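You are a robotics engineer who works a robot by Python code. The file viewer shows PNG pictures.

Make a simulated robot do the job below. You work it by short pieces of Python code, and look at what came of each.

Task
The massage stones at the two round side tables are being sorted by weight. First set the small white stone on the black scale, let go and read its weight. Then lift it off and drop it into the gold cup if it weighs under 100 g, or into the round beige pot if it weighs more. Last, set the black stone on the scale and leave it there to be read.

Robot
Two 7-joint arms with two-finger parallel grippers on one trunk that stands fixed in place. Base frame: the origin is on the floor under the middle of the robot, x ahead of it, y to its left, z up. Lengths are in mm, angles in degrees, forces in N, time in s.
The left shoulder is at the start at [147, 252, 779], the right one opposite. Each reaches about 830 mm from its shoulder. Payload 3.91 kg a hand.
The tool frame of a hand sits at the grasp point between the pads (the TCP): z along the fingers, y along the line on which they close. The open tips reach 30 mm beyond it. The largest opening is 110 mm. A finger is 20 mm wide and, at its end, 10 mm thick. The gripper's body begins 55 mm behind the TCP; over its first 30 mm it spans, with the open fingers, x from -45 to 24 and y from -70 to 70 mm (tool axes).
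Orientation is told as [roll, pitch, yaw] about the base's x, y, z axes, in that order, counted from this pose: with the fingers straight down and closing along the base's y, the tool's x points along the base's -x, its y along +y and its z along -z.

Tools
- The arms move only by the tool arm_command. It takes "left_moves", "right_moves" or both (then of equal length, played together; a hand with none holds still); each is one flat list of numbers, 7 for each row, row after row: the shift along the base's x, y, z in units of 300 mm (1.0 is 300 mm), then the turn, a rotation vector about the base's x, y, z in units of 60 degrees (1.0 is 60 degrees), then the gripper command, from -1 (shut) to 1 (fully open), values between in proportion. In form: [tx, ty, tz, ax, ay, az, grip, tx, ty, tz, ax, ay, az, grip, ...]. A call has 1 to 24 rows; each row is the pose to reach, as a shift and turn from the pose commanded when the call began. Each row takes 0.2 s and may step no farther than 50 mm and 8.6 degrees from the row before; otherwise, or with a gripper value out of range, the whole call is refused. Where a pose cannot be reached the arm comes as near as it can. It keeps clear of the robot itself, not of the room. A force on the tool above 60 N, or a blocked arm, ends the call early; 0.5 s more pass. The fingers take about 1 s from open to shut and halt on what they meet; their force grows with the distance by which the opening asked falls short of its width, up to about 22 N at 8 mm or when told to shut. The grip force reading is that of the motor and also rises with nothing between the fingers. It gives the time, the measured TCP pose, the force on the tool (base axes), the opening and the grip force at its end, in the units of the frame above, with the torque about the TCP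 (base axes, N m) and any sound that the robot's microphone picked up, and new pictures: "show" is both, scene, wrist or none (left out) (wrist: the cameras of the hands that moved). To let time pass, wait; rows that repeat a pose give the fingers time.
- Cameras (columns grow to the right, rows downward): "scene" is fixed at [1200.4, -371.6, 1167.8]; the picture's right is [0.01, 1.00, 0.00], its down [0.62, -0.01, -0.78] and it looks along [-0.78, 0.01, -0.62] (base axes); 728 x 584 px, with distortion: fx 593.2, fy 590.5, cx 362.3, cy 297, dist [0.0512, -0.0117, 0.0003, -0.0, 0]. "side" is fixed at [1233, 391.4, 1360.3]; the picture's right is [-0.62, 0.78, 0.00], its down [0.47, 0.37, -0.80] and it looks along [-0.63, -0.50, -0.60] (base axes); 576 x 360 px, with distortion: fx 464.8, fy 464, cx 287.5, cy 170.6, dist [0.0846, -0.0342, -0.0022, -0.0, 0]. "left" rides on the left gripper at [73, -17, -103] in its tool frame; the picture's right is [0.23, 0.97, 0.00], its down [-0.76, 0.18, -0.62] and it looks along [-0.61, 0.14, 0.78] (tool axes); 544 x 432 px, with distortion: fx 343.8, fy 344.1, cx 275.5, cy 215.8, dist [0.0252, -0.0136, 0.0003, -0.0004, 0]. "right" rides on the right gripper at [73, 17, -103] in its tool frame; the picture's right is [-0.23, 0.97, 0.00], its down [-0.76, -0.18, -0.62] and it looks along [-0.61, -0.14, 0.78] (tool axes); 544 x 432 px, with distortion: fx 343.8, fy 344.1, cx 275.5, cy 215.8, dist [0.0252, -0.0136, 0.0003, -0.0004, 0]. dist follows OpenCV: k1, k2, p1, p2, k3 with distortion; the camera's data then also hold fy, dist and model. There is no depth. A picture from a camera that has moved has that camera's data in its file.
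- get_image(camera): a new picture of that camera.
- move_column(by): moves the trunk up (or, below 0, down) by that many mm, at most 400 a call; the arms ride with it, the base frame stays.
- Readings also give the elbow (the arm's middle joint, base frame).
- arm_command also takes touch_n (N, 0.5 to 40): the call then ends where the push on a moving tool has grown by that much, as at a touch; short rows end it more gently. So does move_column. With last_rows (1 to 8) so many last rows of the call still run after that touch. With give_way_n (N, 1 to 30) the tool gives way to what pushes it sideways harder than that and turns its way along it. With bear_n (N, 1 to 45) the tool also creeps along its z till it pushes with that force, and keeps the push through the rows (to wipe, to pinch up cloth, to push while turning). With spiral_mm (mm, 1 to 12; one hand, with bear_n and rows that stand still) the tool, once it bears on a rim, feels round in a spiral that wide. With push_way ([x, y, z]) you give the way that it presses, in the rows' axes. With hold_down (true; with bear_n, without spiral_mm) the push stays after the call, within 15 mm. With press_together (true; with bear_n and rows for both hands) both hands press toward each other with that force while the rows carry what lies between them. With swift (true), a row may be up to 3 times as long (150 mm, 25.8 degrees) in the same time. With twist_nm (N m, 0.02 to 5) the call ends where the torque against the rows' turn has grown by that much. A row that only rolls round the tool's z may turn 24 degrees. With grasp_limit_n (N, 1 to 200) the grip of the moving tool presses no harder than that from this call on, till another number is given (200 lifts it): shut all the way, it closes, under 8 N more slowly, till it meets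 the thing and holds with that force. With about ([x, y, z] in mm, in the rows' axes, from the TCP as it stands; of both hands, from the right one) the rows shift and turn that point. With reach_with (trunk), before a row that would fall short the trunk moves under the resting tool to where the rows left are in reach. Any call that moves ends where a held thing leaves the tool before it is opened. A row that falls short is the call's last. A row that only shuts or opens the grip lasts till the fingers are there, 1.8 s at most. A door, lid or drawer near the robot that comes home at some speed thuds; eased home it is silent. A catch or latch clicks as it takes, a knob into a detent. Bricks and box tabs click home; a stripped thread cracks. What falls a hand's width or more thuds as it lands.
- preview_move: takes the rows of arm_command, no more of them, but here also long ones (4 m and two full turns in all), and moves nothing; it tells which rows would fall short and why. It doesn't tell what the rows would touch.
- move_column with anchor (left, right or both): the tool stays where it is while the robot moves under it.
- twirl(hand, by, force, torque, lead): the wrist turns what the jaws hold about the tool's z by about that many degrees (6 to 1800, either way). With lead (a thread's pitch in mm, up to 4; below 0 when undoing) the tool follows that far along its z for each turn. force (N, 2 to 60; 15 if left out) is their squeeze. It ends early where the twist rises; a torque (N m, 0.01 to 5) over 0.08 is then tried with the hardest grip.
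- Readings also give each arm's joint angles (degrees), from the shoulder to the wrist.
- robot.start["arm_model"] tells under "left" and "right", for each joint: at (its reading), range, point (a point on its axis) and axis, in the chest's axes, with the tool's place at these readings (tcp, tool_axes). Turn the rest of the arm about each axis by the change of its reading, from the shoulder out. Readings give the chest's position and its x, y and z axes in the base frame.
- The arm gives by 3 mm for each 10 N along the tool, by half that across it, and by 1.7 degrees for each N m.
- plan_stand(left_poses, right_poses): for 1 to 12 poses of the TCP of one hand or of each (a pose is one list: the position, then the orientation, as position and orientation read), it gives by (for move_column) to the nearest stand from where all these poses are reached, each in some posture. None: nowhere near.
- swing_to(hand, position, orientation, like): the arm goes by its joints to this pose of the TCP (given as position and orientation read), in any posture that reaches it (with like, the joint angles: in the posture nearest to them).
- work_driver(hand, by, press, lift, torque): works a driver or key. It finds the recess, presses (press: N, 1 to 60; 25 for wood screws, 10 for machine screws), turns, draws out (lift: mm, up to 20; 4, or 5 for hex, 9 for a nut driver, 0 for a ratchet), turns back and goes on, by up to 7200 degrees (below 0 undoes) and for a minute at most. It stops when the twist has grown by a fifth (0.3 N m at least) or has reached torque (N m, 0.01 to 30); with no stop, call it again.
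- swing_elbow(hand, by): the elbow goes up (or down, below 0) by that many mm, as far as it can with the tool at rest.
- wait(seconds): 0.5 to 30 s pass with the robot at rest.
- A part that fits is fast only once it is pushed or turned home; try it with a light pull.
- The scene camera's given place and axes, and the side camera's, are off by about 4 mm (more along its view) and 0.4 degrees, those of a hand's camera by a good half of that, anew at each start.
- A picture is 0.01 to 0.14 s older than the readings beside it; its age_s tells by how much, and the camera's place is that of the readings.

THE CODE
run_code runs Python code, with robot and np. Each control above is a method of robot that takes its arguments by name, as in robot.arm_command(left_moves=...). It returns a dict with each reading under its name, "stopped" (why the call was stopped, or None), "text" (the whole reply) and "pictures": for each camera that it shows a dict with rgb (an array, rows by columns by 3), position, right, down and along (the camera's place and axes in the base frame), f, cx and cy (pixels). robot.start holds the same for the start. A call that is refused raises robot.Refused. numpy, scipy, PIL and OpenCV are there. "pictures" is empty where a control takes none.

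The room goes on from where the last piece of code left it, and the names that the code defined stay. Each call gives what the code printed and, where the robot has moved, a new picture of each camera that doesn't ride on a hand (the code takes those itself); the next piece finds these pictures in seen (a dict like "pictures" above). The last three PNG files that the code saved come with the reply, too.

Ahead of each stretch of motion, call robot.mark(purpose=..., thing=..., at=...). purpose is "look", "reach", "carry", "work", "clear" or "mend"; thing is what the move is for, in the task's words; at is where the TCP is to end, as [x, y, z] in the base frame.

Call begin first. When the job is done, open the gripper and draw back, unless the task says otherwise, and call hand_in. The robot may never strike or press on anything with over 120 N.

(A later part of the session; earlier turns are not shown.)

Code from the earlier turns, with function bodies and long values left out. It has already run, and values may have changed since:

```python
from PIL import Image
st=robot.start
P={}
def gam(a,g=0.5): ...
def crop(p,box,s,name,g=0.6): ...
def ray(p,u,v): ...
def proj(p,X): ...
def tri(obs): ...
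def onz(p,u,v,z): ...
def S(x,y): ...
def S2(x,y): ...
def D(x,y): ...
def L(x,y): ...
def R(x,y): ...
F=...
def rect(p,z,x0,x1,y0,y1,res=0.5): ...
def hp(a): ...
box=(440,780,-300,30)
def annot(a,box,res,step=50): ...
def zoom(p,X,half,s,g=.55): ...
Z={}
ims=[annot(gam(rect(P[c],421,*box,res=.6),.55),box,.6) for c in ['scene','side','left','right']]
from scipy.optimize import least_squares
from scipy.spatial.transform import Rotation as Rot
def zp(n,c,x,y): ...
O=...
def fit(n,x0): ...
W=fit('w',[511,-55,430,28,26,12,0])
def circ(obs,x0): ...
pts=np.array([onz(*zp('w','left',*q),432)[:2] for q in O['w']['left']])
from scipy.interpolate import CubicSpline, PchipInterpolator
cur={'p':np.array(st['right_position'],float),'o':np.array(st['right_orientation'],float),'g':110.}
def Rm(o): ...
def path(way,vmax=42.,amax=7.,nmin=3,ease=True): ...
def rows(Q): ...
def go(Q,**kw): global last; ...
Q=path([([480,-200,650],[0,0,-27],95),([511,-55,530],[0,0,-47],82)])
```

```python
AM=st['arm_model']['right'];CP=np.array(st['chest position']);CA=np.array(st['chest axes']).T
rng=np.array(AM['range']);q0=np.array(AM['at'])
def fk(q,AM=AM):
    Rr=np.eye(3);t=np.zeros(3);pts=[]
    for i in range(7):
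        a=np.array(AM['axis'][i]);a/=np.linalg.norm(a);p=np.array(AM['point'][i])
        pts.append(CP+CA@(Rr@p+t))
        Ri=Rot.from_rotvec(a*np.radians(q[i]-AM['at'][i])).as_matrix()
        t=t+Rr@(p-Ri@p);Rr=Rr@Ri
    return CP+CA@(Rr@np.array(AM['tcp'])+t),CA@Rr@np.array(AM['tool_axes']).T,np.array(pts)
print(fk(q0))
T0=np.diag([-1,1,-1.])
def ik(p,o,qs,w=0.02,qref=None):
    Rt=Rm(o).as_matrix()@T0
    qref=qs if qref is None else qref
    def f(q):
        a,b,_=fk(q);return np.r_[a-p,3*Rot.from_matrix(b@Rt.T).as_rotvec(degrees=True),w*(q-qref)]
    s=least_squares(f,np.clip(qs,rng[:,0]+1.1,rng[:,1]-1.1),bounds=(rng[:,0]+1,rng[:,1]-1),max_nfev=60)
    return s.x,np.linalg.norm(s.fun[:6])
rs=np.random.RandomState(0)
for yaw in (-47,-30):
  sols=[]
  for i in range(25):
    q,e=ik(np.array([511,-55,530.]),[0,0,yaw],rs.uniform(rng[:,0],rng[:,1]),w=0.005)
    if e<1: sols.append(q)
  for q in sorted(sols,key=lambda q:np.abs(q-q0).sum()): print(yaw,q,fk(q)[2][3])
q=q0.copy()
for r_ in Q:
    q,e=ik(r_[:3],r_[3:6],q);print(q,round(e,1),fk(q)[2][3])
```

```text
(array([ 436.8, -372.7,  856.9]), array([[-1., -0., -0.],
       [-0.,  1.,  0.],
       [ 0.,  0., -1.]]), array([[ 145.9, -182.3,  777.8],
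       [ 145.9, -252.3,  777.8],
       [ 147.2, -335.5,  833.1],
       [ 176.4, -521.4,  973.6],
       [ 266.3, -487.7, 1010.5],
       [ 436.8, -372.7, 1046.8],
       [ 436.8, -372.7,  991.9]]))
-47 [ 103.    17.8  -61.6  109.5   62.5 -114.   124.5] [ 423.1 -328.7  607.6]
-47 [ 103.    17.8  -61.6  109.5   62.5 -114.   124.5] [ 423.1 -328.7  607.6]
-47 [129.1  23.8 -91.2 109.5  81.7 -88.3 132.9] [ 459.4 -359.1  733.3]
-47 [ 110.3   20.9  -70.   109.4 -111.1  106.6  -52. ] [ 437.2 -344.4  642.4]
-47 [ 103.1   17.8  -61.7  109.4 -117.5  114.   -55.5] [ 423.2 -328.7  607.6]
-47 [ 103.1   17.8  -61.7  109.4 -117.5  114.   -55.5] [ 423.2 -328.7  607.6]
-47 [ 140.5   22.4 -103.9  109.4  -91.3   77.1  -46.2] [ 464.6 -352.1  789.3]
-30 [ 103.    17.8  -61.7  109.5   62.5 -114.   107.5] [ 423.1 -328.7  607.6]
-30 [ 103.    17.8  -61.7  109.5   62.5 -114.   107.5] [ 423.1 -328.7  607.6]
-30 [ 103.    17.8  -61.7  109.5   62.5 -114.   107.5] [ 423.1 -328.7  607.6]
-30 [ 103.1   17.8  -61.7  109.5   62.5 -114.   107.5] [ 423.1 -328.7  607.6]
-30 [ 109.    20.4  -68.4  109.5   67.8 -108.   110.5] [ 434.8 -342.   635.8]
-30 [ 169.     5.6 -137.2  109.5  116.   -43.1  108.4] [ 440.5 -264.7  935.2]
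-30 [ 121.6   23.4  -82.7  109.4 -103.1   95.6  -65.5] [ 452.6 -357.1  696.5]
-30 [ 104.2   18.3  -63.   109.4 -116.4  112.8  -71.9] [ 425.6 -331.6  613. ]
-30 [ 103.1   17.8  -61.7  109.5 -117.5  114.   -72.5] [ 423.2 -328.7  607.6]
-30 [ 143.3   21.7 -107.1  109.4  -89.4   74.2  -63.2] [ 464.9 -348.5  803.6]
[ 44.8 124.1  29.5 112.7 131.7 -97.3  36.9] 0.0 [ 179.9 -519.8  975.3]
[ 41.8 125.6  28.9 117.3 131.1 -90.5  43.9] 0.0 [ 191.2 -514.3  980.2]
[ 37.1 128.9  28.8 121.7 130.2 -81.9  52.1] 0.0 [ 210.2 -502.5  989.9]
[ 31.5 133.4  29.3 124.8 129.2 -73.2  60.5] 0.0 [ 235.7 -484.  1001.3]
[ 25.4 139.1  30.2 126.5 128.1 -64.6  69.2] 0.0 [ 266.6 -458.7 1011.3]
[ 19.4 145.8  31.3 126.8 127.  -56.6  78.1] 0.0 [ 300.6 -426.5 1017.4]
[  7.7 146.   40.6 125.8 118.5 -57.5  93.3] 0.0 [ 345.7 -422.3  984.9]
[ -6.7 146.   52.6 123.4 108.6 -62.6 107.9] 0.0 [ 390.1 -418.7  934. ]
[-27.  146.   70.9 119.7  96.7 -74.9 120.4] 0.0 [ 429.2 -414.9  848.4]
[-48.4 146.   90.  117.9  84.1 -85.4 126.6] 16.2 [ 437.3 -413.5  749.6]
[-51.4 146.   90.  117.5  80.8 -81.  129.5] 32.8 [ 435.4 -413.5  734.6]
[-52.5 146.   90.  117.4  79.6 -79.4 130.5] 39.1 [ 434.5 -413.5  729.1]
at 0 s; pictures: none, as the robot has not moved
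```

```python
Lp=fk(np.array(st['arm_model']['left']['at']),st['arm_model']['left'])[2];print(Lp)
for hov in ([511,-55,510.],[511,-75,520.]):
  for seed in ([129,24,-91,109,82,-88,133],[140,22,-104,109,90,-77,133]):
    qh,e=ik(np.array(hov),[0,0,-40],np.array(seed,float));print('goal',qh,e)
    for t in np.linspace(0,1,11):
        a,b,pts=fk(q0+(qh-q0)*t);print('  ',round(t,1),a,'z-axis',np.round(b[:,2]*10),'elbow',pts[3],'wrist',pts[5])
q=qh
for p in [(511,-55,454),(600,-160,484),(560,-400,630),(386,-768,560),(582,-725,580),(709,-55,530),(709,-55,454)]:
    q,e=ik(np.array(p,float),[0,0,-40],q);print(p,q,round(e,1),fk(q)[2][3])
```

```text
[[145.9 181.7 777.8]
 [145.9 251.7 777.8]
 [241.6 273.2 796.7]
 [467.9 297.1 855. ]
 [486.9 209.5 905.3]
 [466.3  21.6 994. ]
 [466.4  21.6 939.1]]
goal [127.8  23.6 -93.1 108.7  79.7 -86.3 125.7] 0.0012471587585271187
   0.0 [ 436.8 -372.7  856.9] z-axis [ -0.   0. -10.] elbow [ 176.4 -521.4  973.6] wrist [ 436.8 -372.7 1046.8]
   0.1 [ 438.9 -423.8  817.3] z-axis [  0.   1. -10.] elbow [ 157.3 -553.8  921.6] wrist [ 433.7 -445.3 1006. ]
   0.2 [ 445.4 -450.3  763.8] z-axis [  0.   2. -10.] elbow [ 153.7 -575.2  863.6] wrist [ 438.7 -492.8  948.8]
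   0.3 [ 459.2 -448.7  704.7] z-axis [ 0.  3. -9.] elbow [ 166.5 -584.7  805.3] wrist [ 455.3 -510.   884.5]
   0.4 [ 479.2 -419.7  648.9] z-axis [-0.  4. -9.] elbow [ 194.7 -581.9  752.5] wrist [ 482.3 -495.1  823.2]
   0.5 [ 500.8 -367.7  603. ] z-axis [-1.  4. -9.] elbow [ 235.3 -567.1  710.1] wrist [ 514.  -450.6  773.4]
   0.6 [ 518.4 -300.3  569.8] z-axis [-1.  4. -9.] elbow [ 284.1 -541.1  682.1] wrist [ 542.4 -382.2  739.5]
   0.7 [ 527.6 -226.7  548. ] z-axis [-2.  4. -9.] elbow [ 335.8 -505.4  670.2] wrist [ 559.3 -298.6  721. ]
   0.8 [ 527.  -156.4  533.6] z-axis [-2.  3. -9.] elbow [ 385.2 -461.6  674.8] wrist [ 559.3 -209.6  713.1]
   0.9 [519.4 -97.4 521.8] z-axis [ -1.   1. -10.] elbow [ 427.3 -411.8  694. ] wrist [ 541.8 -125.5  708.4]
   1.0 [511. -55. 510.] z-axis [  0.  -0. -10.] elbow [ 458.4 -358.1  724.9] wrist [511. -55. 700.]
goal [ 138.9   21.9 -105.6  108.7   86.7  -75.3  127. ] 0.001043884672629465
   0.0 [ 436.8 -372.7  856.9] z-axis [ -0.   0. -10.] elbow [ 176.4 -521.4  973.6] wrist [ 436.8 -372.7 1046.8]
   0.1 [ 439.8 -422.7  817. ] z-axis [  0.   1. -10.] elbow [ 155.  -554.4  920.4] wrist [ 432.3 -448.6 1005. ]
   0.2 [ 448.6 -445.7  762.9] z-axis [  1.   3. -10.] elbow [ 151.4 -576.   860.8] wrist [ 437.4 -496.6  945.6]
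   0.3 [ 466.  -438.   704.5] z-axis [ 1.  4. -9.] elbow [ 166.8 -585.   801.9] wrist [ 456.2 -510.9  879.6]
   0.4 [ 489.4 -400.7  651.4] z-axis [ 0.  5. -9.] elbow [ 199.4 -581.1  750.6] wrist [ 486.4 -490.2  818.9]
   0.5 [ 512.4 -340.1  609.9] z-axis [-0.  5. -9.] elbow [ 245.2 -564.7  712.7] wrist [ 520.4 -438.3  772.4]
   0.6 [ 527.9 -266.   581.3] z-axis [-1.  5. -9.] elbow [ 298.6 -536.9  692. ] wrist [ 548.5 -363.1  743.3]
   0.7 [ 531.9 -190.1  561.8] z-axis [-2.  5. -9.] elbow [ 353.1 -499.4  690.2] wrist [ 562.2 -275.7  728.7]
   0.8 [ 525.4 -124.1  545.7] z-axis [-2.  3. -9.] elbow [ 402.4 -454.3  706.4] wrist [ 557.8 -188.   721.6]
   0.9 [515.2 -77.2 528.3] z-axis [ -1.   2. -10.] elbow [ 441.1 -403.7  737.7] wrist [ 537.9 -111.5  713.8]
   1.0 [511. -55. 510.] z-axis [  0.  -0. -10.] elbow [ 465.6 -349.7  779.6] wrist [511. -55. 700.]
goal [128.7  27.1 -92.4 111.2  80.7 -87.  124.5] 0.0015228886568008533
   0.0 [ 436.8 -372.7  856.9] z-axis [ -0.   0. -10.] elbow [ 176.4 -521.4  973.6] wrist [ 436.8 -372.7 1046.8]
   0.1 [ 437.8 -422.6  818.5] z-axis [  0.   1. -10.] elbow [ 156.9 -552.9  923.5] wrist [ 432.8 -442.8 1007.3]
   0.2 [ 443.1 -448.7  766.9] z-axis [  0.   2. -10.] elbow [ 152.4 -574.2  867.5] wrist [ 436.7 -489.   952.4]
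   0.3 [ 455.7 -448.1  710. ] z-axis [  0.   3. -10.] elbow [ 163.9 -584.3  811.1] wrist [ 451.7 -506.3  890.8]
   0.4 [ 474.4 -421.4  656.2] z-axis [-0.  4. -9.] elbow [ 190.5 -583.   759.8] wrist [ 476.9 -493.4  832. ]
   0.5 [ 495.2 -372.7  611.7] z-axis [-1.  4. -9.] elbow [ 229.5 -570.3  718.4] wrist [ 507.1 -452.1  783.9]
   0.6 [ 512.8 -309.2  579.2] z-axis [-1.  4. -9.] elbow [ 276.9 -547.1  690.7] wrist [ 534.5 -388.   750.6]
   0.7 [ 522.8 -239.5  557.5] z-axis [-2.  4. -9.] elbow [ 327.7 -514.5  678.6] wrist [ 551.7 -308.9  732. ]
   0.8 [ 523.7 -172.4  543.1] z-axis [-2.  3. -9.] elbow [ 376.9 -474.1  682.4] wrist [ 553.3 -224.2  723.4]
   0.9 [ 518.  -115.8  531.5] z-axis [ -1.   1. -10.] elbow [ 419.7 -427.8  700.8] wrist [ 538.5 -143.4  718.3]
   1.0 [511. -75. 520.] z-axis [  0.  -0. -10.] elbow [ 452.3 -377.3  731. ] wrist [511. -75. 710.]
goal [ 140.1   25.5 -105.4  111.2   87.4  -75.9  125.7] 0.0013949709025796347
   0.0 [ 436.8 -372.7  856.9] z-axis [ -0.   0. -10.] elbow [ 176.4 -521.4  973.6] wrist [ 436.8 -372.7 1046.8]
   0.1 [ 438.6 -421.7  818.1] z-axis [  0.   1. -10.] elbow [ 154.4 -553.5  922.3] wrist [ 431.3 -446.2 1006.3]
   0.2 [ 446.2 -444.6  765.8] z-axis [  1.   3. -10.] elbow [ 149.9 -575.   864.7] wrist [ 435.2 -493.1  949.2]
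   0.3 [ 462.3 -438.   709.4] z-axis [ 1.  4. -9.] elbow [ 163.8 -584.7  807.7] wrist [ 452.3 -507.8  885.8]
   0.4 [ 484.4 -403.3  657.9] z-axis [ 0.  5. -9.] elbow [ 194.7 -582.3  757.8] wrist [ 480.6 -489.2  827.3]
   0.5 [ 506.7 -346.1  617.6] z-axis [-0.  5. -9.] elbow [ 238.8 -568.2  720.7] wrist [ 513.2 -440.7  782.2]
   0.6 [ 522.4 -275.9  589.4] z-axis [-1.  5. -9.] elbow [ 290.8 -543.3  700.2] wrist [ 540.6 -369.9  753.4]
   0.7 [ 527.6 -203.7  570. ] z-axis [-1.  4. -9.] elbow [ 344.4 -509.1  698.1] wrist [ 554.8 -286.9  738.6]
   0.8 [ 522.9 -140.7  554.1] z-axis [-2.  3. -9.] elbow [ 393.5 -467.4  713.7] wrist [ 552.3 -203.3  731.1]
   0.9 [514.4 -95.9 537.4] z-axis [ -1.   2. -10.] elbow [ 432.9 -420.2  744.4] wrist [ 535.2 -129.7  723.2]
   1.0 [511. -75. 520.] z-axis [ -0.  -0. -10.] elbow [ 458.7 -369.5  786.2] wrist [511. -75. 710.]
(511, -55, 454) [ 133.4   20.5 -109.2  105.4   80.8  -71.3  127. ] 0.0 [ 466.2 -342.5  747. ]
(600, -160, 484) [ 136.5   32.7 -107.    95.6   87.7  -72.8  103.2] 0.0 [ 441.2 -408.2  765.9]
(560, -400, 630) [ 151.3   68.7 -100.4  104.    95.6  -91.5   75. ] 0.0 [ 291.4 -551.6  808.9]
(386, -768, 560) [ 147.5   96.7 -103.7   66.    90.2  -86.4    9.4] 0.0 [ 137.2 -586.3  769. ]
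(582, -725, 580) [137.5  53.8 -98.2  13.6  97.8 -88.2  -0.3] 0.3 [ 366.6 -503.2  774.8]
(709, -55, 530) [135.3   5.9 -99.1  53.1  94.2 -81.6  87. ] 0.0 [ 479.7 -257.1  762.8]
(709, -55, 454) [ 128.3    3.1 -101.4   46.7   91.6  -75.4   84.2] 0.0 [ 475.  -241.   720.7]
at 0 s; pictures: none, as the robot has not moved
```

```python
robot.mark(purpose="reach",thing="small white stone",at=[511,-55,454])
def rep(r): print('\n'.join(l for l in r['text'].split('\n') if not l.startswith(('left_','chest axes','trunk'))))
r=robot.swing_to(hand="right",position=[511,-55,510],orientation=[0,0,-38],like=[128,23.6,-93,108.7,80,-86,124])
rep(r)
cur.update(p=np.array(r['right_position'],float),o=np.array(r['right_orientation'],float))
H1=robot.get_image(camera='right')['pictures']['right']
crop(H1,(0,0,544,432),2,'a.png',.6)
```

```text
time_s: 4.6
right_position: [510.7, -54.4, 511.5]
right_orientation: [0.0, -0.1, -38.2]
right_ft_force: [-0.2, -0.2, 0.5]
right_torque: [0.02, 0.0, 0.0]
right_grip_width: 110.4
right_gripper_force: 0.1
right_joint angles: [124.7, 23.7, -89.9, 108.9, 77.6, -89.1, 123.4]
right_elbow: [455.4, -359.1, 711.8]
chest position: [133.7, 1.5, 794.1]
at 5 s; pictures: scene, side, a.png
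```

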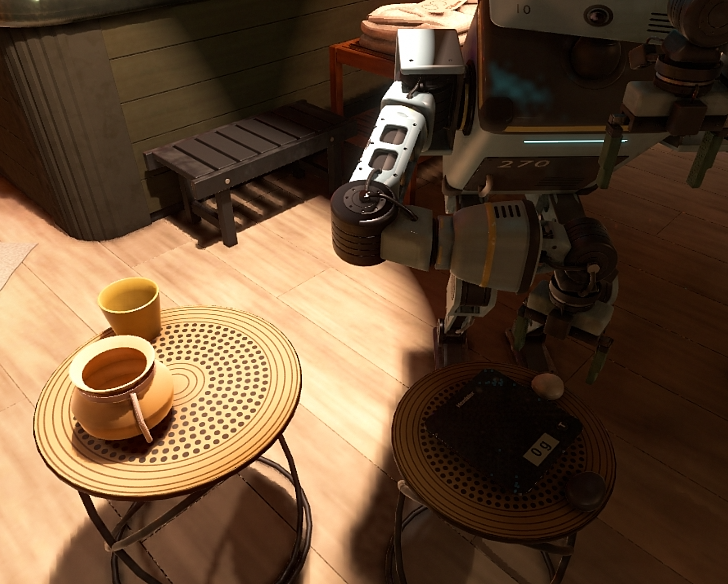

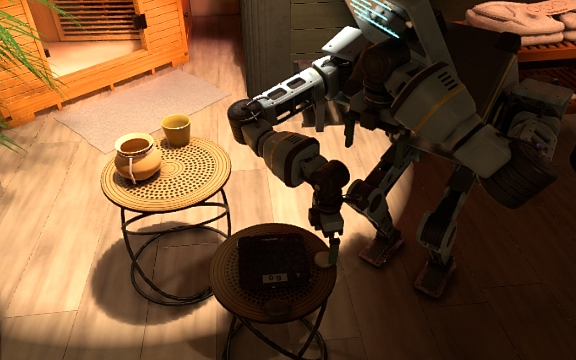

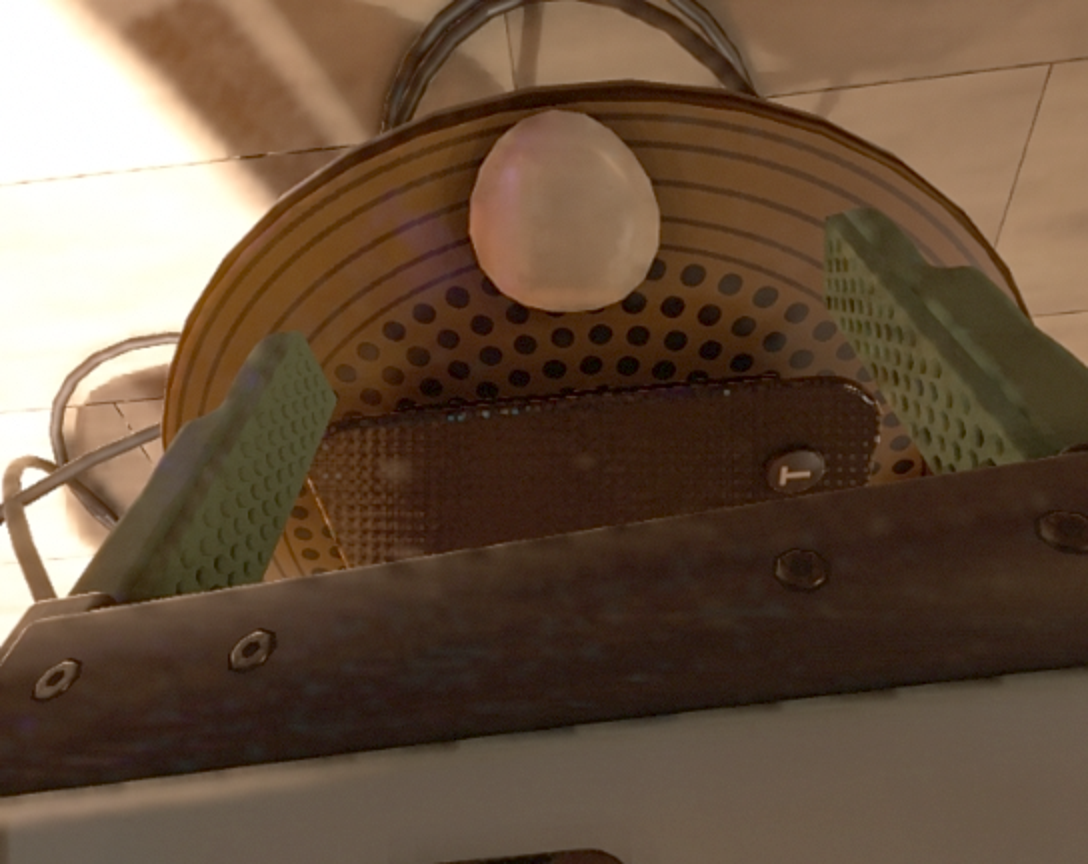

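```python
def Hh(p,x,y): return (p,(x+.5)/2-.5,(y+.5)/2-.5)
ow=[(470,215),(479,172),(500,138),(525,117),(553,109),(590,117),(625,143),(650,180),(661,222),(655,258),(636,290),(605,308),(565,312),(525,305),(495,283),(476,252)]
def fit2(rays,x0,fix=None):
    def f(x):
        Rm_=Rot.from_euler('z',x[6],degrees=True).as_matrix();out=[]
        for o,d in rays:
            oo=Rm_.T@(o-x[:3])/x[3:6];dd=Rm_.T@d/x[3:6];dd/=np.linalg.norm(dd)
            q=oo-dd*(oo@dd);r=np.linalg.norm(q)
            out.append((r-1)/np.linalg.norm(q/r/x[3:6]))
        return out
    s=least_squares(f,x0);print(s.x,np.std(s.fun));return s.x
W=fit2([ray(*zp('w',c,*q)) for c in O['w'] for q in O['w'][c]]+[ray(*Hh(H1,*q)) for q in ow],W)
pts=np.array([onz(*Hh(H1,*q),432)[:2] for q in ow]);print(pts.mean(0))
yv=np.array([np.sin(np.radians(38)),np.cos(np.radians(38))]);xv=np.array([yv[1],-yv[0]])
print(np.c_[(pts-[511,-55])@xv,(pts-[511,-55])@yv])
print('T',tri(F['T']+[Hh(H1,795,473)]))
print('tips',[ (proj(H1,cur['p']+s*55*np.r_[yv,0]+t*10*np.r_[xv,0]+[0,0,-30])[0]*2) for s in(-1,1) for t in (-1,1)])
bx=(440,580,-160,20)
for z in np.arange(412,430,1.):
    Hs={c:hp(rect(p,z,*bx,res=1)) for c,p in list(P.items())+[('h',H1)]}
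    X,Y=np.meshgrid(np.arange(440,580),np.arange(-160,20),indexing='ij')
    r=np.hypot(X-612,Y+150)
    m=(r<160)&(np.hypot(X-511,Y+55)>36)&(((X-483)*-.685+(Y+150)*.729)>12)&(X>500)
    def ncc(a,b): return (a[m]*b[m]).sum()/np.sqrt((a[m]**2).sum()*(b[m]**2).sum())
    print(z,[round(float(ncc(Hs['h'],Hs[b])),2) for b in ['left','right','side','scene']])
ims=[annot(gam(rect(p,420,*bx,res=.33),.55),bx,.33,20) for p in [P['left'],P['right'],H1,P['side']]]
Image.fromarray(np.vstack([np.hstack(ims[:2]),np.hstack(ims[2:])])).save('a.png')
```

```text
[512.1 -53.9 431.2  28.   25.9  13.2 -25.9] 1.7394733570454413
[512.4 -50.4]
[[ -8.5 -20. ]
 [-18.9 -14.3]
 [-25.7  -6.6]
 [-29.1   0.8]
 [-29.3   7.9]
 [-25.4  16.5]
 [-17.3  23.9]
 [ -6.7  28.8]
 [  5.2  30.1]
 [ 15.2  27.1]
 [ 23.7  20.4]
 [ 27.4  10.6]
 [ 26.   -1.3]
 [ 21.1 -12.3]
 [ 12.3 -19. ]
 [  2.  -21.5]]
T (array([613.2, -63.8, 452.6]), [array([-0. , -0.2]), array([0.9, 0.3]), array([0.2, 1.1]), array([-0.2,  1.4]), array([-5.2, -0.5])])
tips [array([294.1, 325.6]), array([332.7, 397.8]), array([808.6, 213.8]), array([808.5, 303. ])]
412.0 [0.08, -0.19, 0.16, -0.01]
413.0 [0.09, -0.19, 0.19, -0.04]
414.0 [0.1, -0.18, 0.14, -0.05]
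415.0 [0.11, -0.14, 0.03, -0.07]
416.0 [0.11, -0.1, -0.11, -0.09]
417.0 [0.13, -0.04, -0.26, -0.09]
418.0 [0.14, 0.02, -0.33, -0.06]
419.0 [0.14, 0.05, -0.34, 0.01]
420.0 [0.13, 0.03, -0.28, 0.07]
421.0 [0.1, -0.0, -0.19, 0.04]
422.0 [0.08, -0.06, -0.12, -0.06]
423.0 [0.04, -0.1, -0.11, -0.15]
424.0 [0.0, -0.13, -0.15, -0.17]
425.0 [-0.04, -0.13, -0.22, -0.12]
426.0 [-0.08, -0.1, -0.28, -0.01]
427.0 [-0.11, -0.05, -0.3, 0.12]
428.0 [-0.14, 0.0, -0.25, 0.18]
429.0 [-0.17, 0.05, -0.16, 0.16]
at 5 s; pictures: a.png
```

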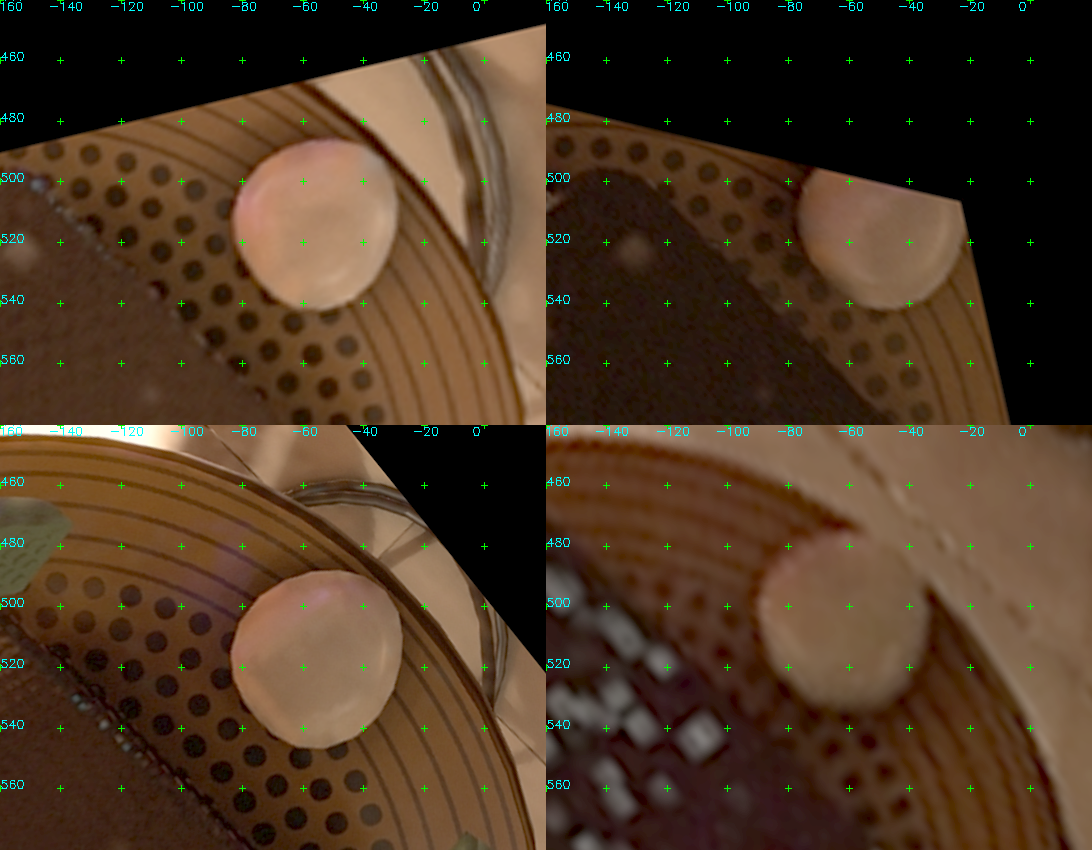

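```python
robot.mark(purpose="reach",thing="small white stone",at=[513,-54,453.5])
Q=path([([513,-54,453.5],[0,0,-38],72)],vmax=18,nmin=5)
Q[:,6]=np.linspace(95,72,len(Q))
Q=np.vstack([Q,Q[-1],np.r_[Q[-1][:6],0]])
print(Q)
r=go(Q)
H2=robot.get_image(camera='right')['pictures']['right']
crop(H2,(0,0,544,432),2,'a.png',.6)
```

```text
[[511.  -54.4 504.9   0.   -0.1 -38.2  95. ]
 [511.6 -54.2 488.9   0.   -0.1 -38.1  89.2]
 [512.3 -54.1 470.1   0.   -0.  -38.1  83.5]
 [512.8 -54.  458.    0.   -0.  -38.   77.8]
 [513.  -54.  453.5   0.    0.  -38.   72. ]
 [513.  -54.  453.5   0.    0.  -38.   72. ]
 [513.  -54.  453.5   0.    0.  -38.    0. ]]
time_s: 7.0
right_position: [513.5, -54.6, 452.2]
right_orientation: [0.0, -0.1, -37.9]
right_ft_force: [-0.3, -1.7, 0.6]
right_mean force: [0.07, 0.14, 0.14]
right_torque: [0.04, -0.02, -0.02]
right_grip_width: 49.1
right_gripper_force: 22.4
right_joint angles: [120.0, 22.7, -93.8, 104.6, 72.0, -84.2, 121.2]
right_elbow: [451.4, -352.8, 685.1]
right joints allow a turn about the tool's z of: [70.0, -290.0]
chest position: [134.0, -0.2, 792.3]
at 7 s; pictures: scene, side, a.png
```

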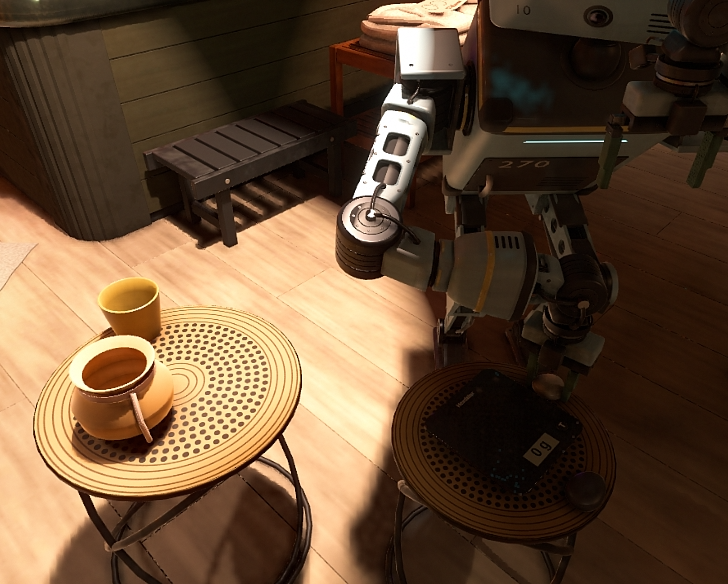

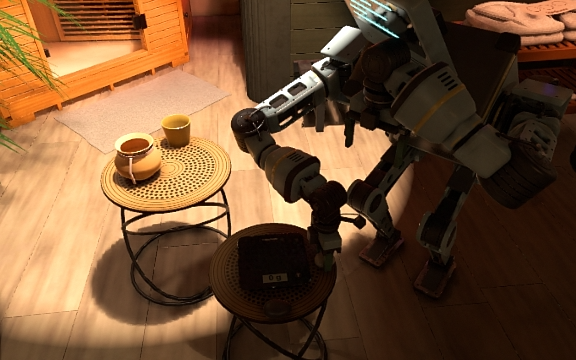

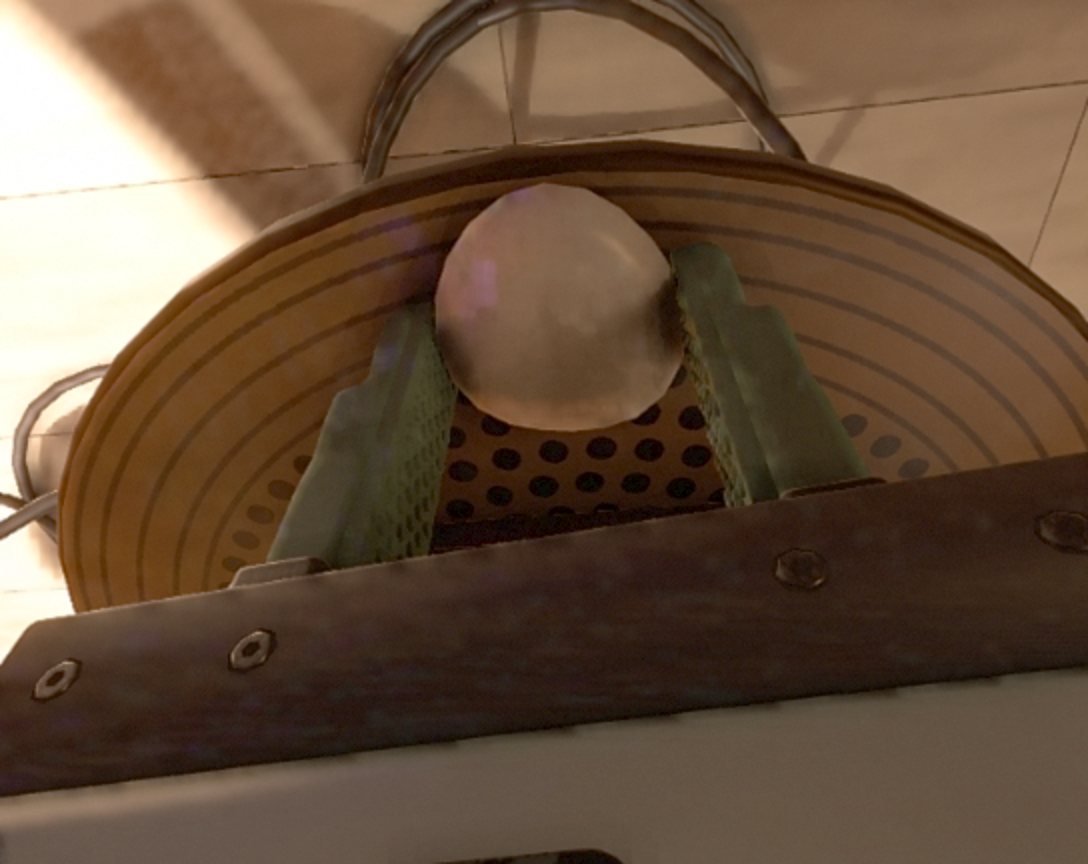

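```python
robot.mark(purpose="carry",thing="small white stone",at=[600,-160,483])
Q=path([([517,-59,497],[0,0,-38],0),([555,-105,520],[0,0,-38],0),([596,-155,510],[0,0,-38],0),([600,-160,492],[0,0,-38],0)],vmax=26)
print(Q[:,:3])
r=go(Q)
if r['stopped'] is None and r['right_grip_width']>40:
    Q=np.array([[600,-160,z,0,0,-38,0] for z in (488,485,483,481,479)],float)
    r=go(Q,touch_n=2.5)
H3=robot.get_image(camera='right')['pictures']['right']
crop(H3,(0,0,544,432),2,'a.png',.6)
```

```text
[[ 513.2  -54.2  463.7]
 [ 514.9  -56.4  485.6]
 [ 519.2  -61.7  501.5]
 [ 532.5  -77.8  513. ]
 [ 549.8  -98.7  519.5]
 [ 565.8 -118.2  519.4]
 [ 583.  -139.1  516.3]
 [ 595.4 -154.3  510.6]
 [ 599.2 -158.9  498.7]
 [ 600.  -160.   492. ]]
time_s: 9.5
right_position: [600.0, -160.9, 490.2]
right_orientation: [0.0, -0.1, -37.9]
right_ft_force: [-0.1, 0.1, -0.6]
right_torque: [-0.01, 0.0, -0.02]
right_grip_width: 49.1
right_gripper_force: 22.5
right_joint angles: [124.4, 34.7, -89.3, 96.2, 78.8, -84.8, 99.8]
right_elbow: [430.6, -415.3, 713.2]
right joints allow a turn about the tool's z of: [70.0, -270.0]
chest position: [134.2, -0.2, 791.8]
time_s: 10.9
right_position: [599.8, -160.1, 481.5]
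right_orientation: [0.0, -0.1, -37.9]
right_ft_force: [0.5, -0.5, 0.2]
right_torque: [0.0, -0.01, 0.01]
right_grip_width: 49.1
right_gripper_force: 21.7
right_joint angles: [124.2, 34.4, -90.5, 95.7, 78.5, -83.5, 99.8]
right_elbow: [430.8, -413.7, 712.2]
right joints allow a turn about the tool's z of: [70.0, -270.0]
chest position: [133.9, -0.2, 792.6]
stopped in row 5 (right hand): the force on the tool changed by as much as was asked; the commanded pose now lies on the row's line, as far along as the tool got
at 11 s; pictures: scene, side, a.png
```

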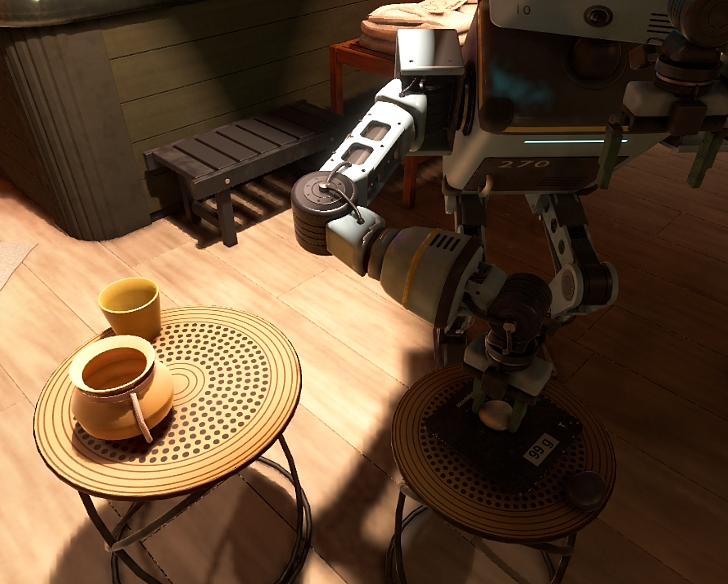

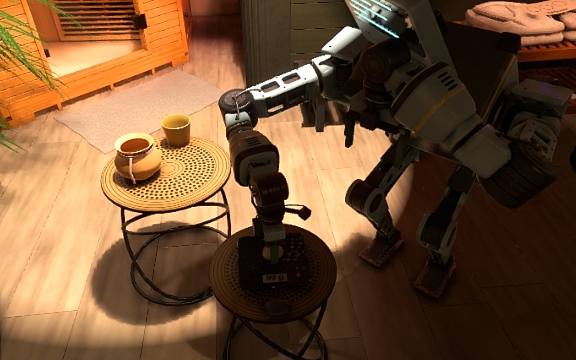

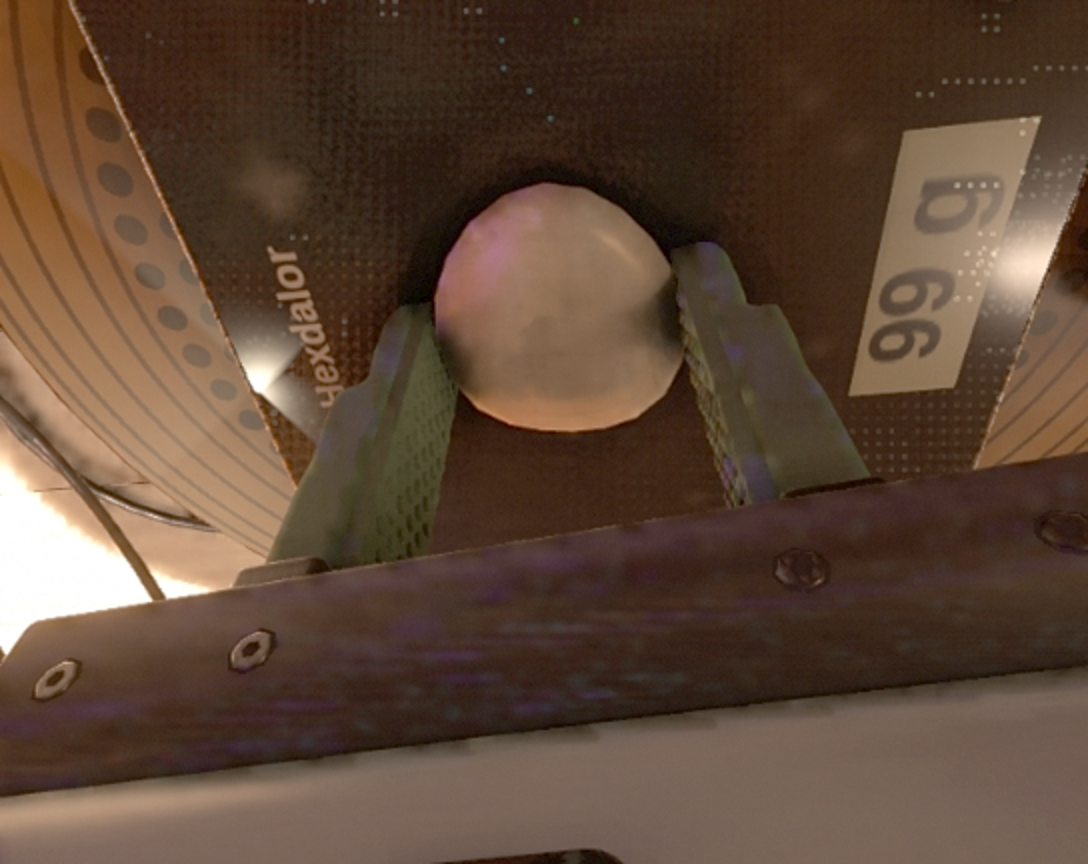

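```python
robot.mark(purpose="clear",thing="small white stone",at=[600,-160,500])
p=cur['p'].copy();o=[0,0,-38]
Q=np.array([np.r_[p,o,74],np.r_[p+[0,0,6],o,74],np.r_[p+[0,0,15],o,74],np.r_[600,-160,500,o,74]])
r=go(Q)
Ha=robot.get_image(camera='right')['pictures']['right']
r=robot.wait(seconds=1.5);rep(r)
H4=robot.get_image(camera='right')['pictures']['right']
Image.fromarray(np.hstack([gam(Ha['rgb'],.6),gam(H4['rgb'],.6)])).save('a.png')
crop(robot.get_image(camera='scene')['pictures']['scene'],(420,340,630,520),4,'b.png',.5)
```

```text
time_s: 12.1
right_position: [598.8, -161.0, 500.2]
right_orientation: [0.0, -0.1, -37.9]
right_ft_force: [-0.5, 0.2, 1.1]
right_torque: [-0.01, -0.02, -0.03]
right_grip_width: 74.2
right_gripper_force: 0.1
right_joint angles: [125.5, 34.8, -89.3, 96.7, 79.8, -85.4, 100.0]
right_elbow: [434.2, -416.5, 724.2]
right joints allow a turn about the tool's z of: [70.0, -270.0]
chest position: [133.9, -0.2, 792.6]
time_s: 13.6
right_position: [599.0, -161.2, 500.1]
right_orientation: [0.0, -0.1, -37.9]
right_ft_force: [0.7, -0.2, 0.2]
right_mean force: [-0.13, -0.17, 0.1]
right_torque: [-0.01, 0.02, -0.03]
right_grip_width: 74.2
right_gripper_force: 0.2
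right_joint angles: [125.5, 34.8, -89.3, 96.6, 79.8, -85.4, 100.1]
right_elbow: [434.2, -416.5, 724.2]
chest position: [133.9, -0.2, 792.6]
at 14 s; pictures: scene, side, a.png, b.png
```

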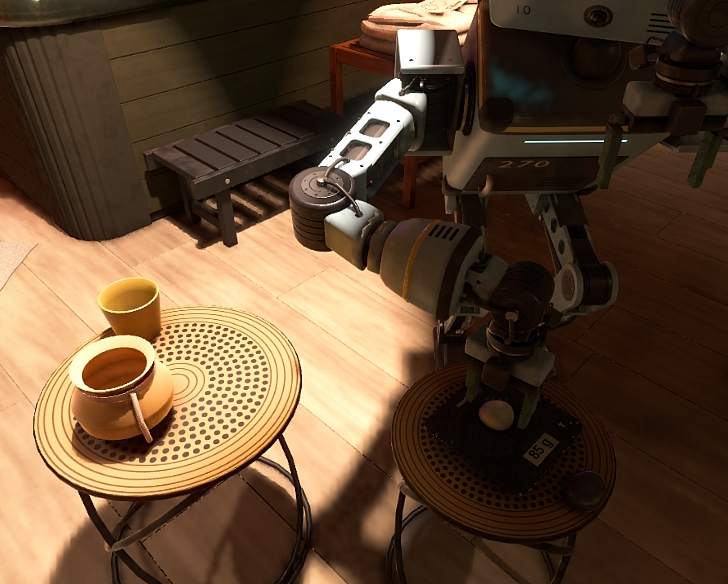

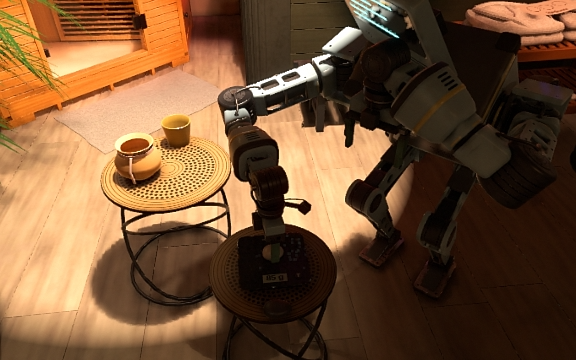

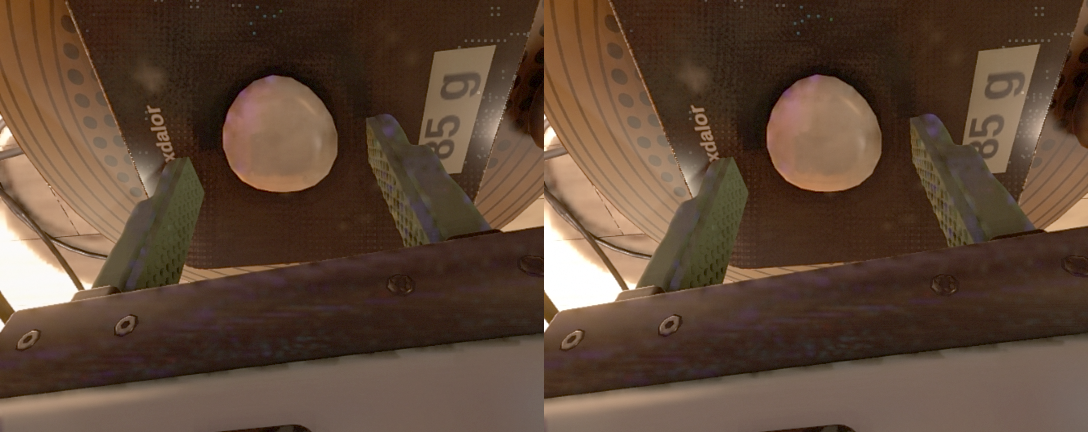

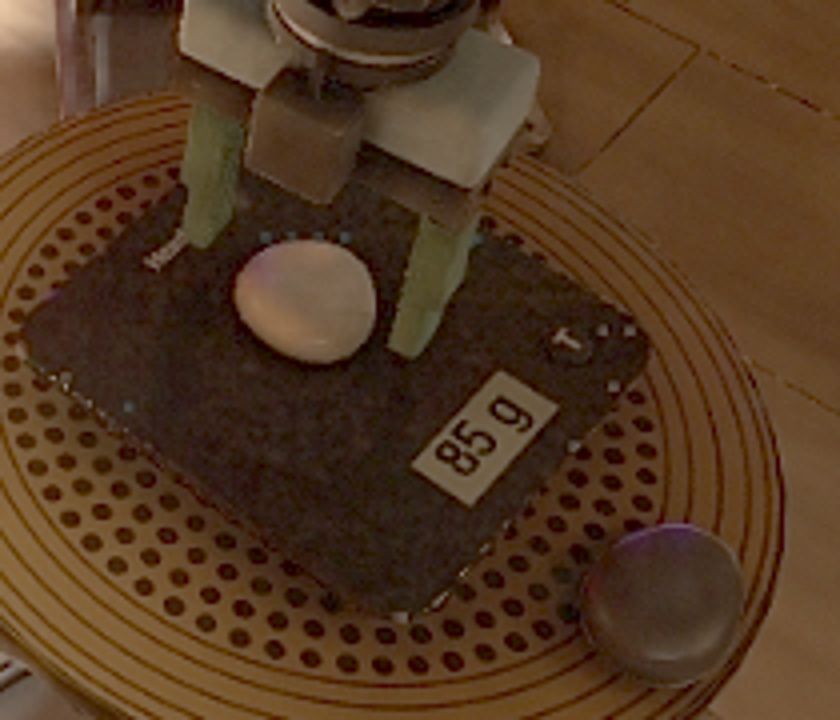

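```python
pts=np.array([onz(H4,u,v,461)[:2] for u,v in [(223,135),(338,135),(275,75),(283,192)]]);print(pts.mean(0))
robot.mark(purpose="reach",thing="small white stone",at=[600,-160,483.5])
o=[0,0,-38]
Q=np.array([np.r_[600,-160,493,o,70],np.r_[600,-160,485.5,o,66],np.r_[600,-160,483.5,o,64],np.r_[600,-160,483.5,o,0]],float)
r=go(Q)
bx=(310,470,-850,-690)
ims=[annot(rect(p,531,*bx,res=.3),bx,.3,20) for p in [P['scene'],P['side']]]
Image.fromarray(np.hstack(ims)).save('b.png')
H5=robot.get_image(camera='right')['pictures']['right']
crop(H5,(0,0,544,432),2,'a.png',.6)
```

```text
[ 597.9 -154.9]
time_s: 15.4
right_position: [601.2, -160.1, 484.3]
right_orientation: [0.0, 0.0, -37.9]
right_ft_force: [0.1, 0.7, 0.0]
right_torque: [0.0, 0.01, 0.04]
right_grip_width: 49.0
right_gripper_force: 21.7
right_joint angles: [123.9, 34.4, -89.7, 95.8, 78.4, -84.1, 99.9]
right_elbow: [430.2, -413.0, 710.0]
right joints allow a turn about the tool's z of: [70.0, -270.0]
chest position: [133.9, -0.2, 792.6]
at 15 s; pictures: scene, side, b.png, a.png
```

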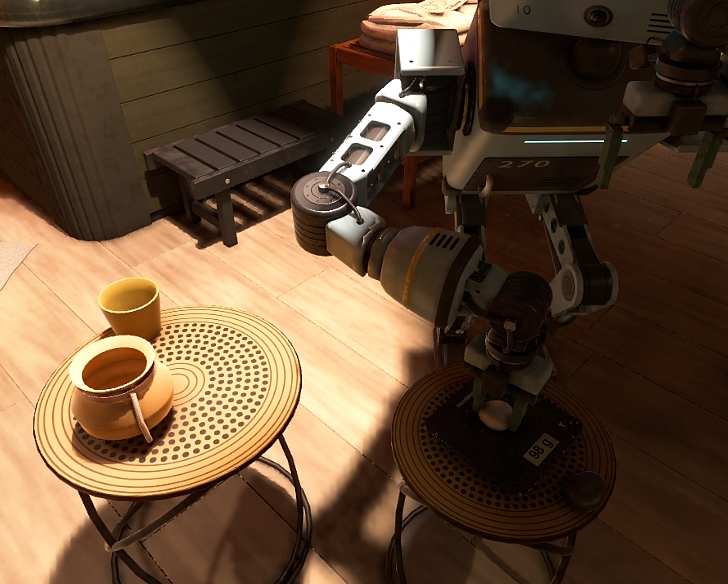

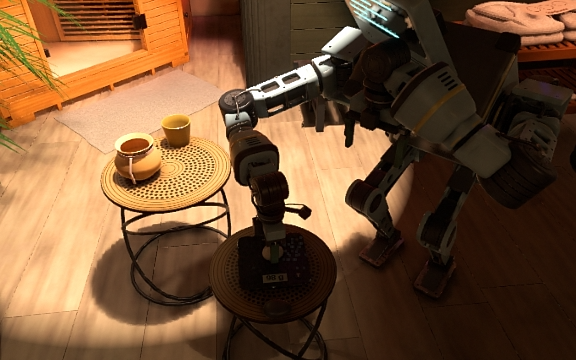

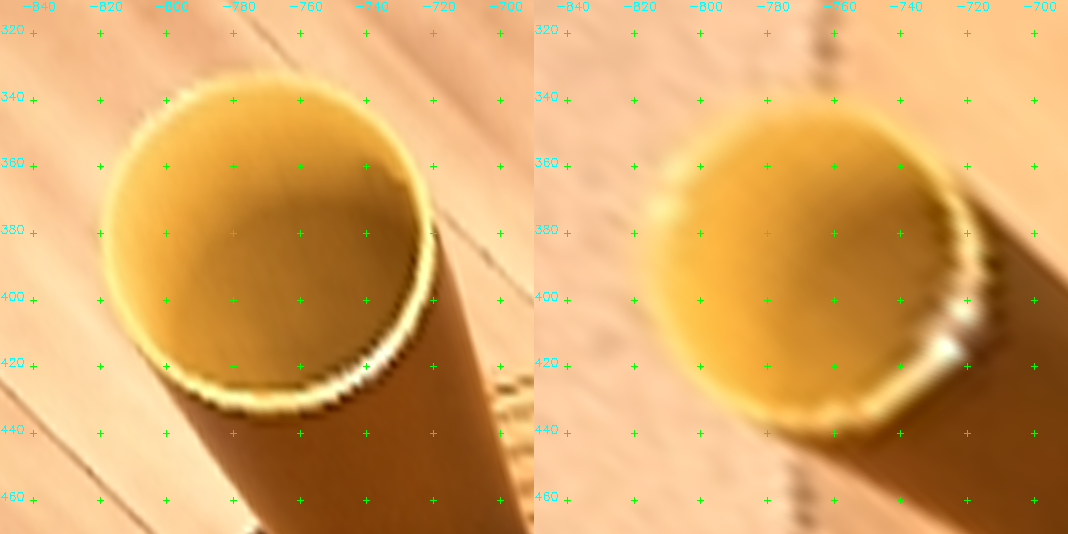

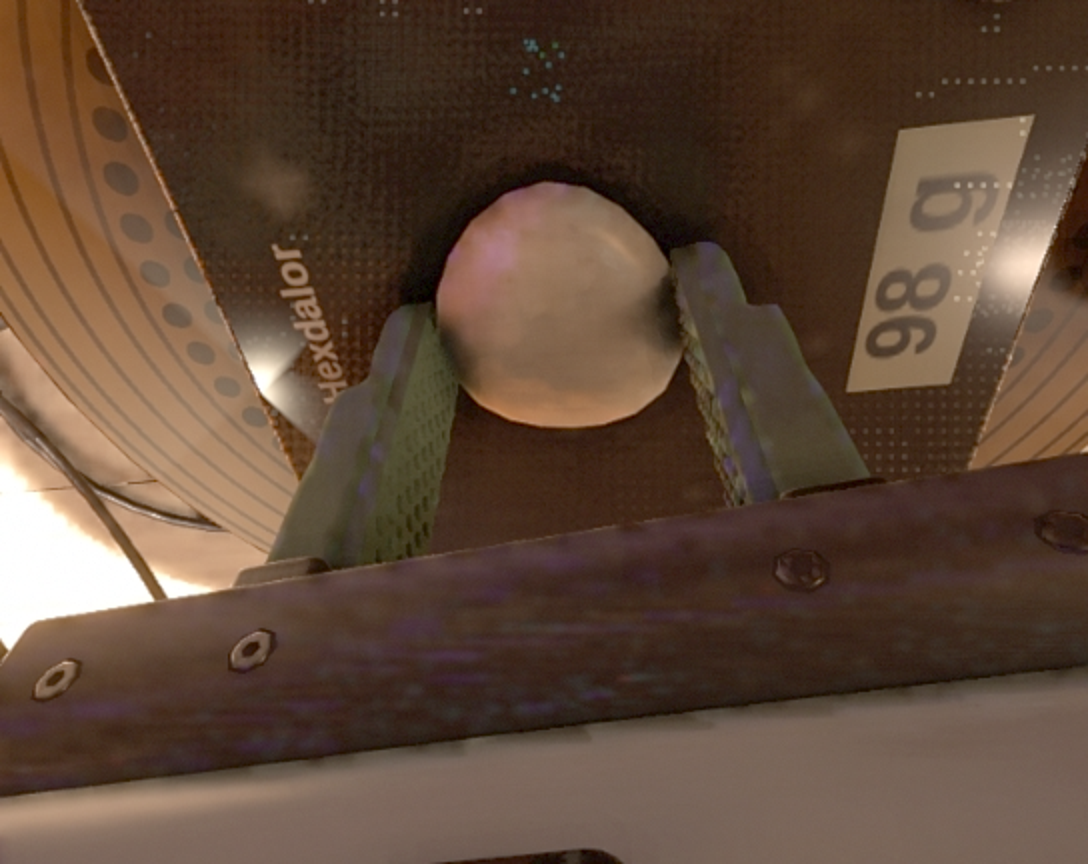

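```python
Q=path([([596,-172,535],[0,0,-38],0),([520,-380,615],[0,0,-44],0),([410,-680,620],[0,0,-55],0),([386,-767,590],[0,0,-58],0)],vmax=42)
print(Q[:,[0,1,2,5]])
pv=robot.preview_move(right_moves=rows(Q))['text'];print(pv)
if 'fall short' not in pv or 'no row' in pv.lower():
    robot.mark(purpose="carry",thing="small white stone",at=[386,-767,545])
    r=go(Q)
    H6=robot.get_image(camera='right')['pictures']['right']
    crop(H6,(0,0,544,432),2,'a.png',.9)
```

```text
[[ 599.4 -162.1  499.6  -38. ]
 [ 596.4 -170.9  532.8  -38. ]
 [ 589.6 -190.1  555.2  -38.3]
 [ 578.3 -221.4  574.8  -39.1]
 [ 563.8 -260.9  591.3  -40.2]
 [ 547.8 -304.3  604.   -41.6]
 [ 531.8 -347.7  612.2  -43. ]
 [ 517.3 -387.2  615.2  -44.2]
 [ 503.1 -425.1  616.4  -45.5]
 [ 488.4 -463.6  617.4  -46.9]
 [ 473.4 -502.5  618.3  -48.3]
 [ 458.4 -541.6  618.9  -49.8]
 [ 443.8 -580.7  619.5  -51.3]
 [ 429.9 -619.6  619.8  -52.8]
 [ 416.9 -658.2  620.   -54.2]
 [ 405.1 -696.3  618.3  -55.6]
 [ 394.6 -734.   605.2  -56.9]
 [ 388.3 -758.   594.   -57.7]
 [ 386.  -767.   590.   -58. ]]
every row is in reach
time_s: 19.6
right_position: [385.8, -768.3, 591.4]
right_orientation: [0.1, 0.0, -57.8]
right_ft_force: [0.0, 0.6, -1.3]
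right_torque: [0.02, -0.01, 0.01]
right_grip_width: 49.0
right_gripper_force: 21.9
right_joint angles: [125.2, 97.1, -79.3, 66.2, 91.9, -89.6, 27.1]
right_elbow: [138.5, -582.4, 784.0]
right joints allow a turn about the tool's z of: [140.0, -200.0]
chest position: [135.1, 0.4, 789.8]
at 20 s; pictures: scene, side, a.png
```

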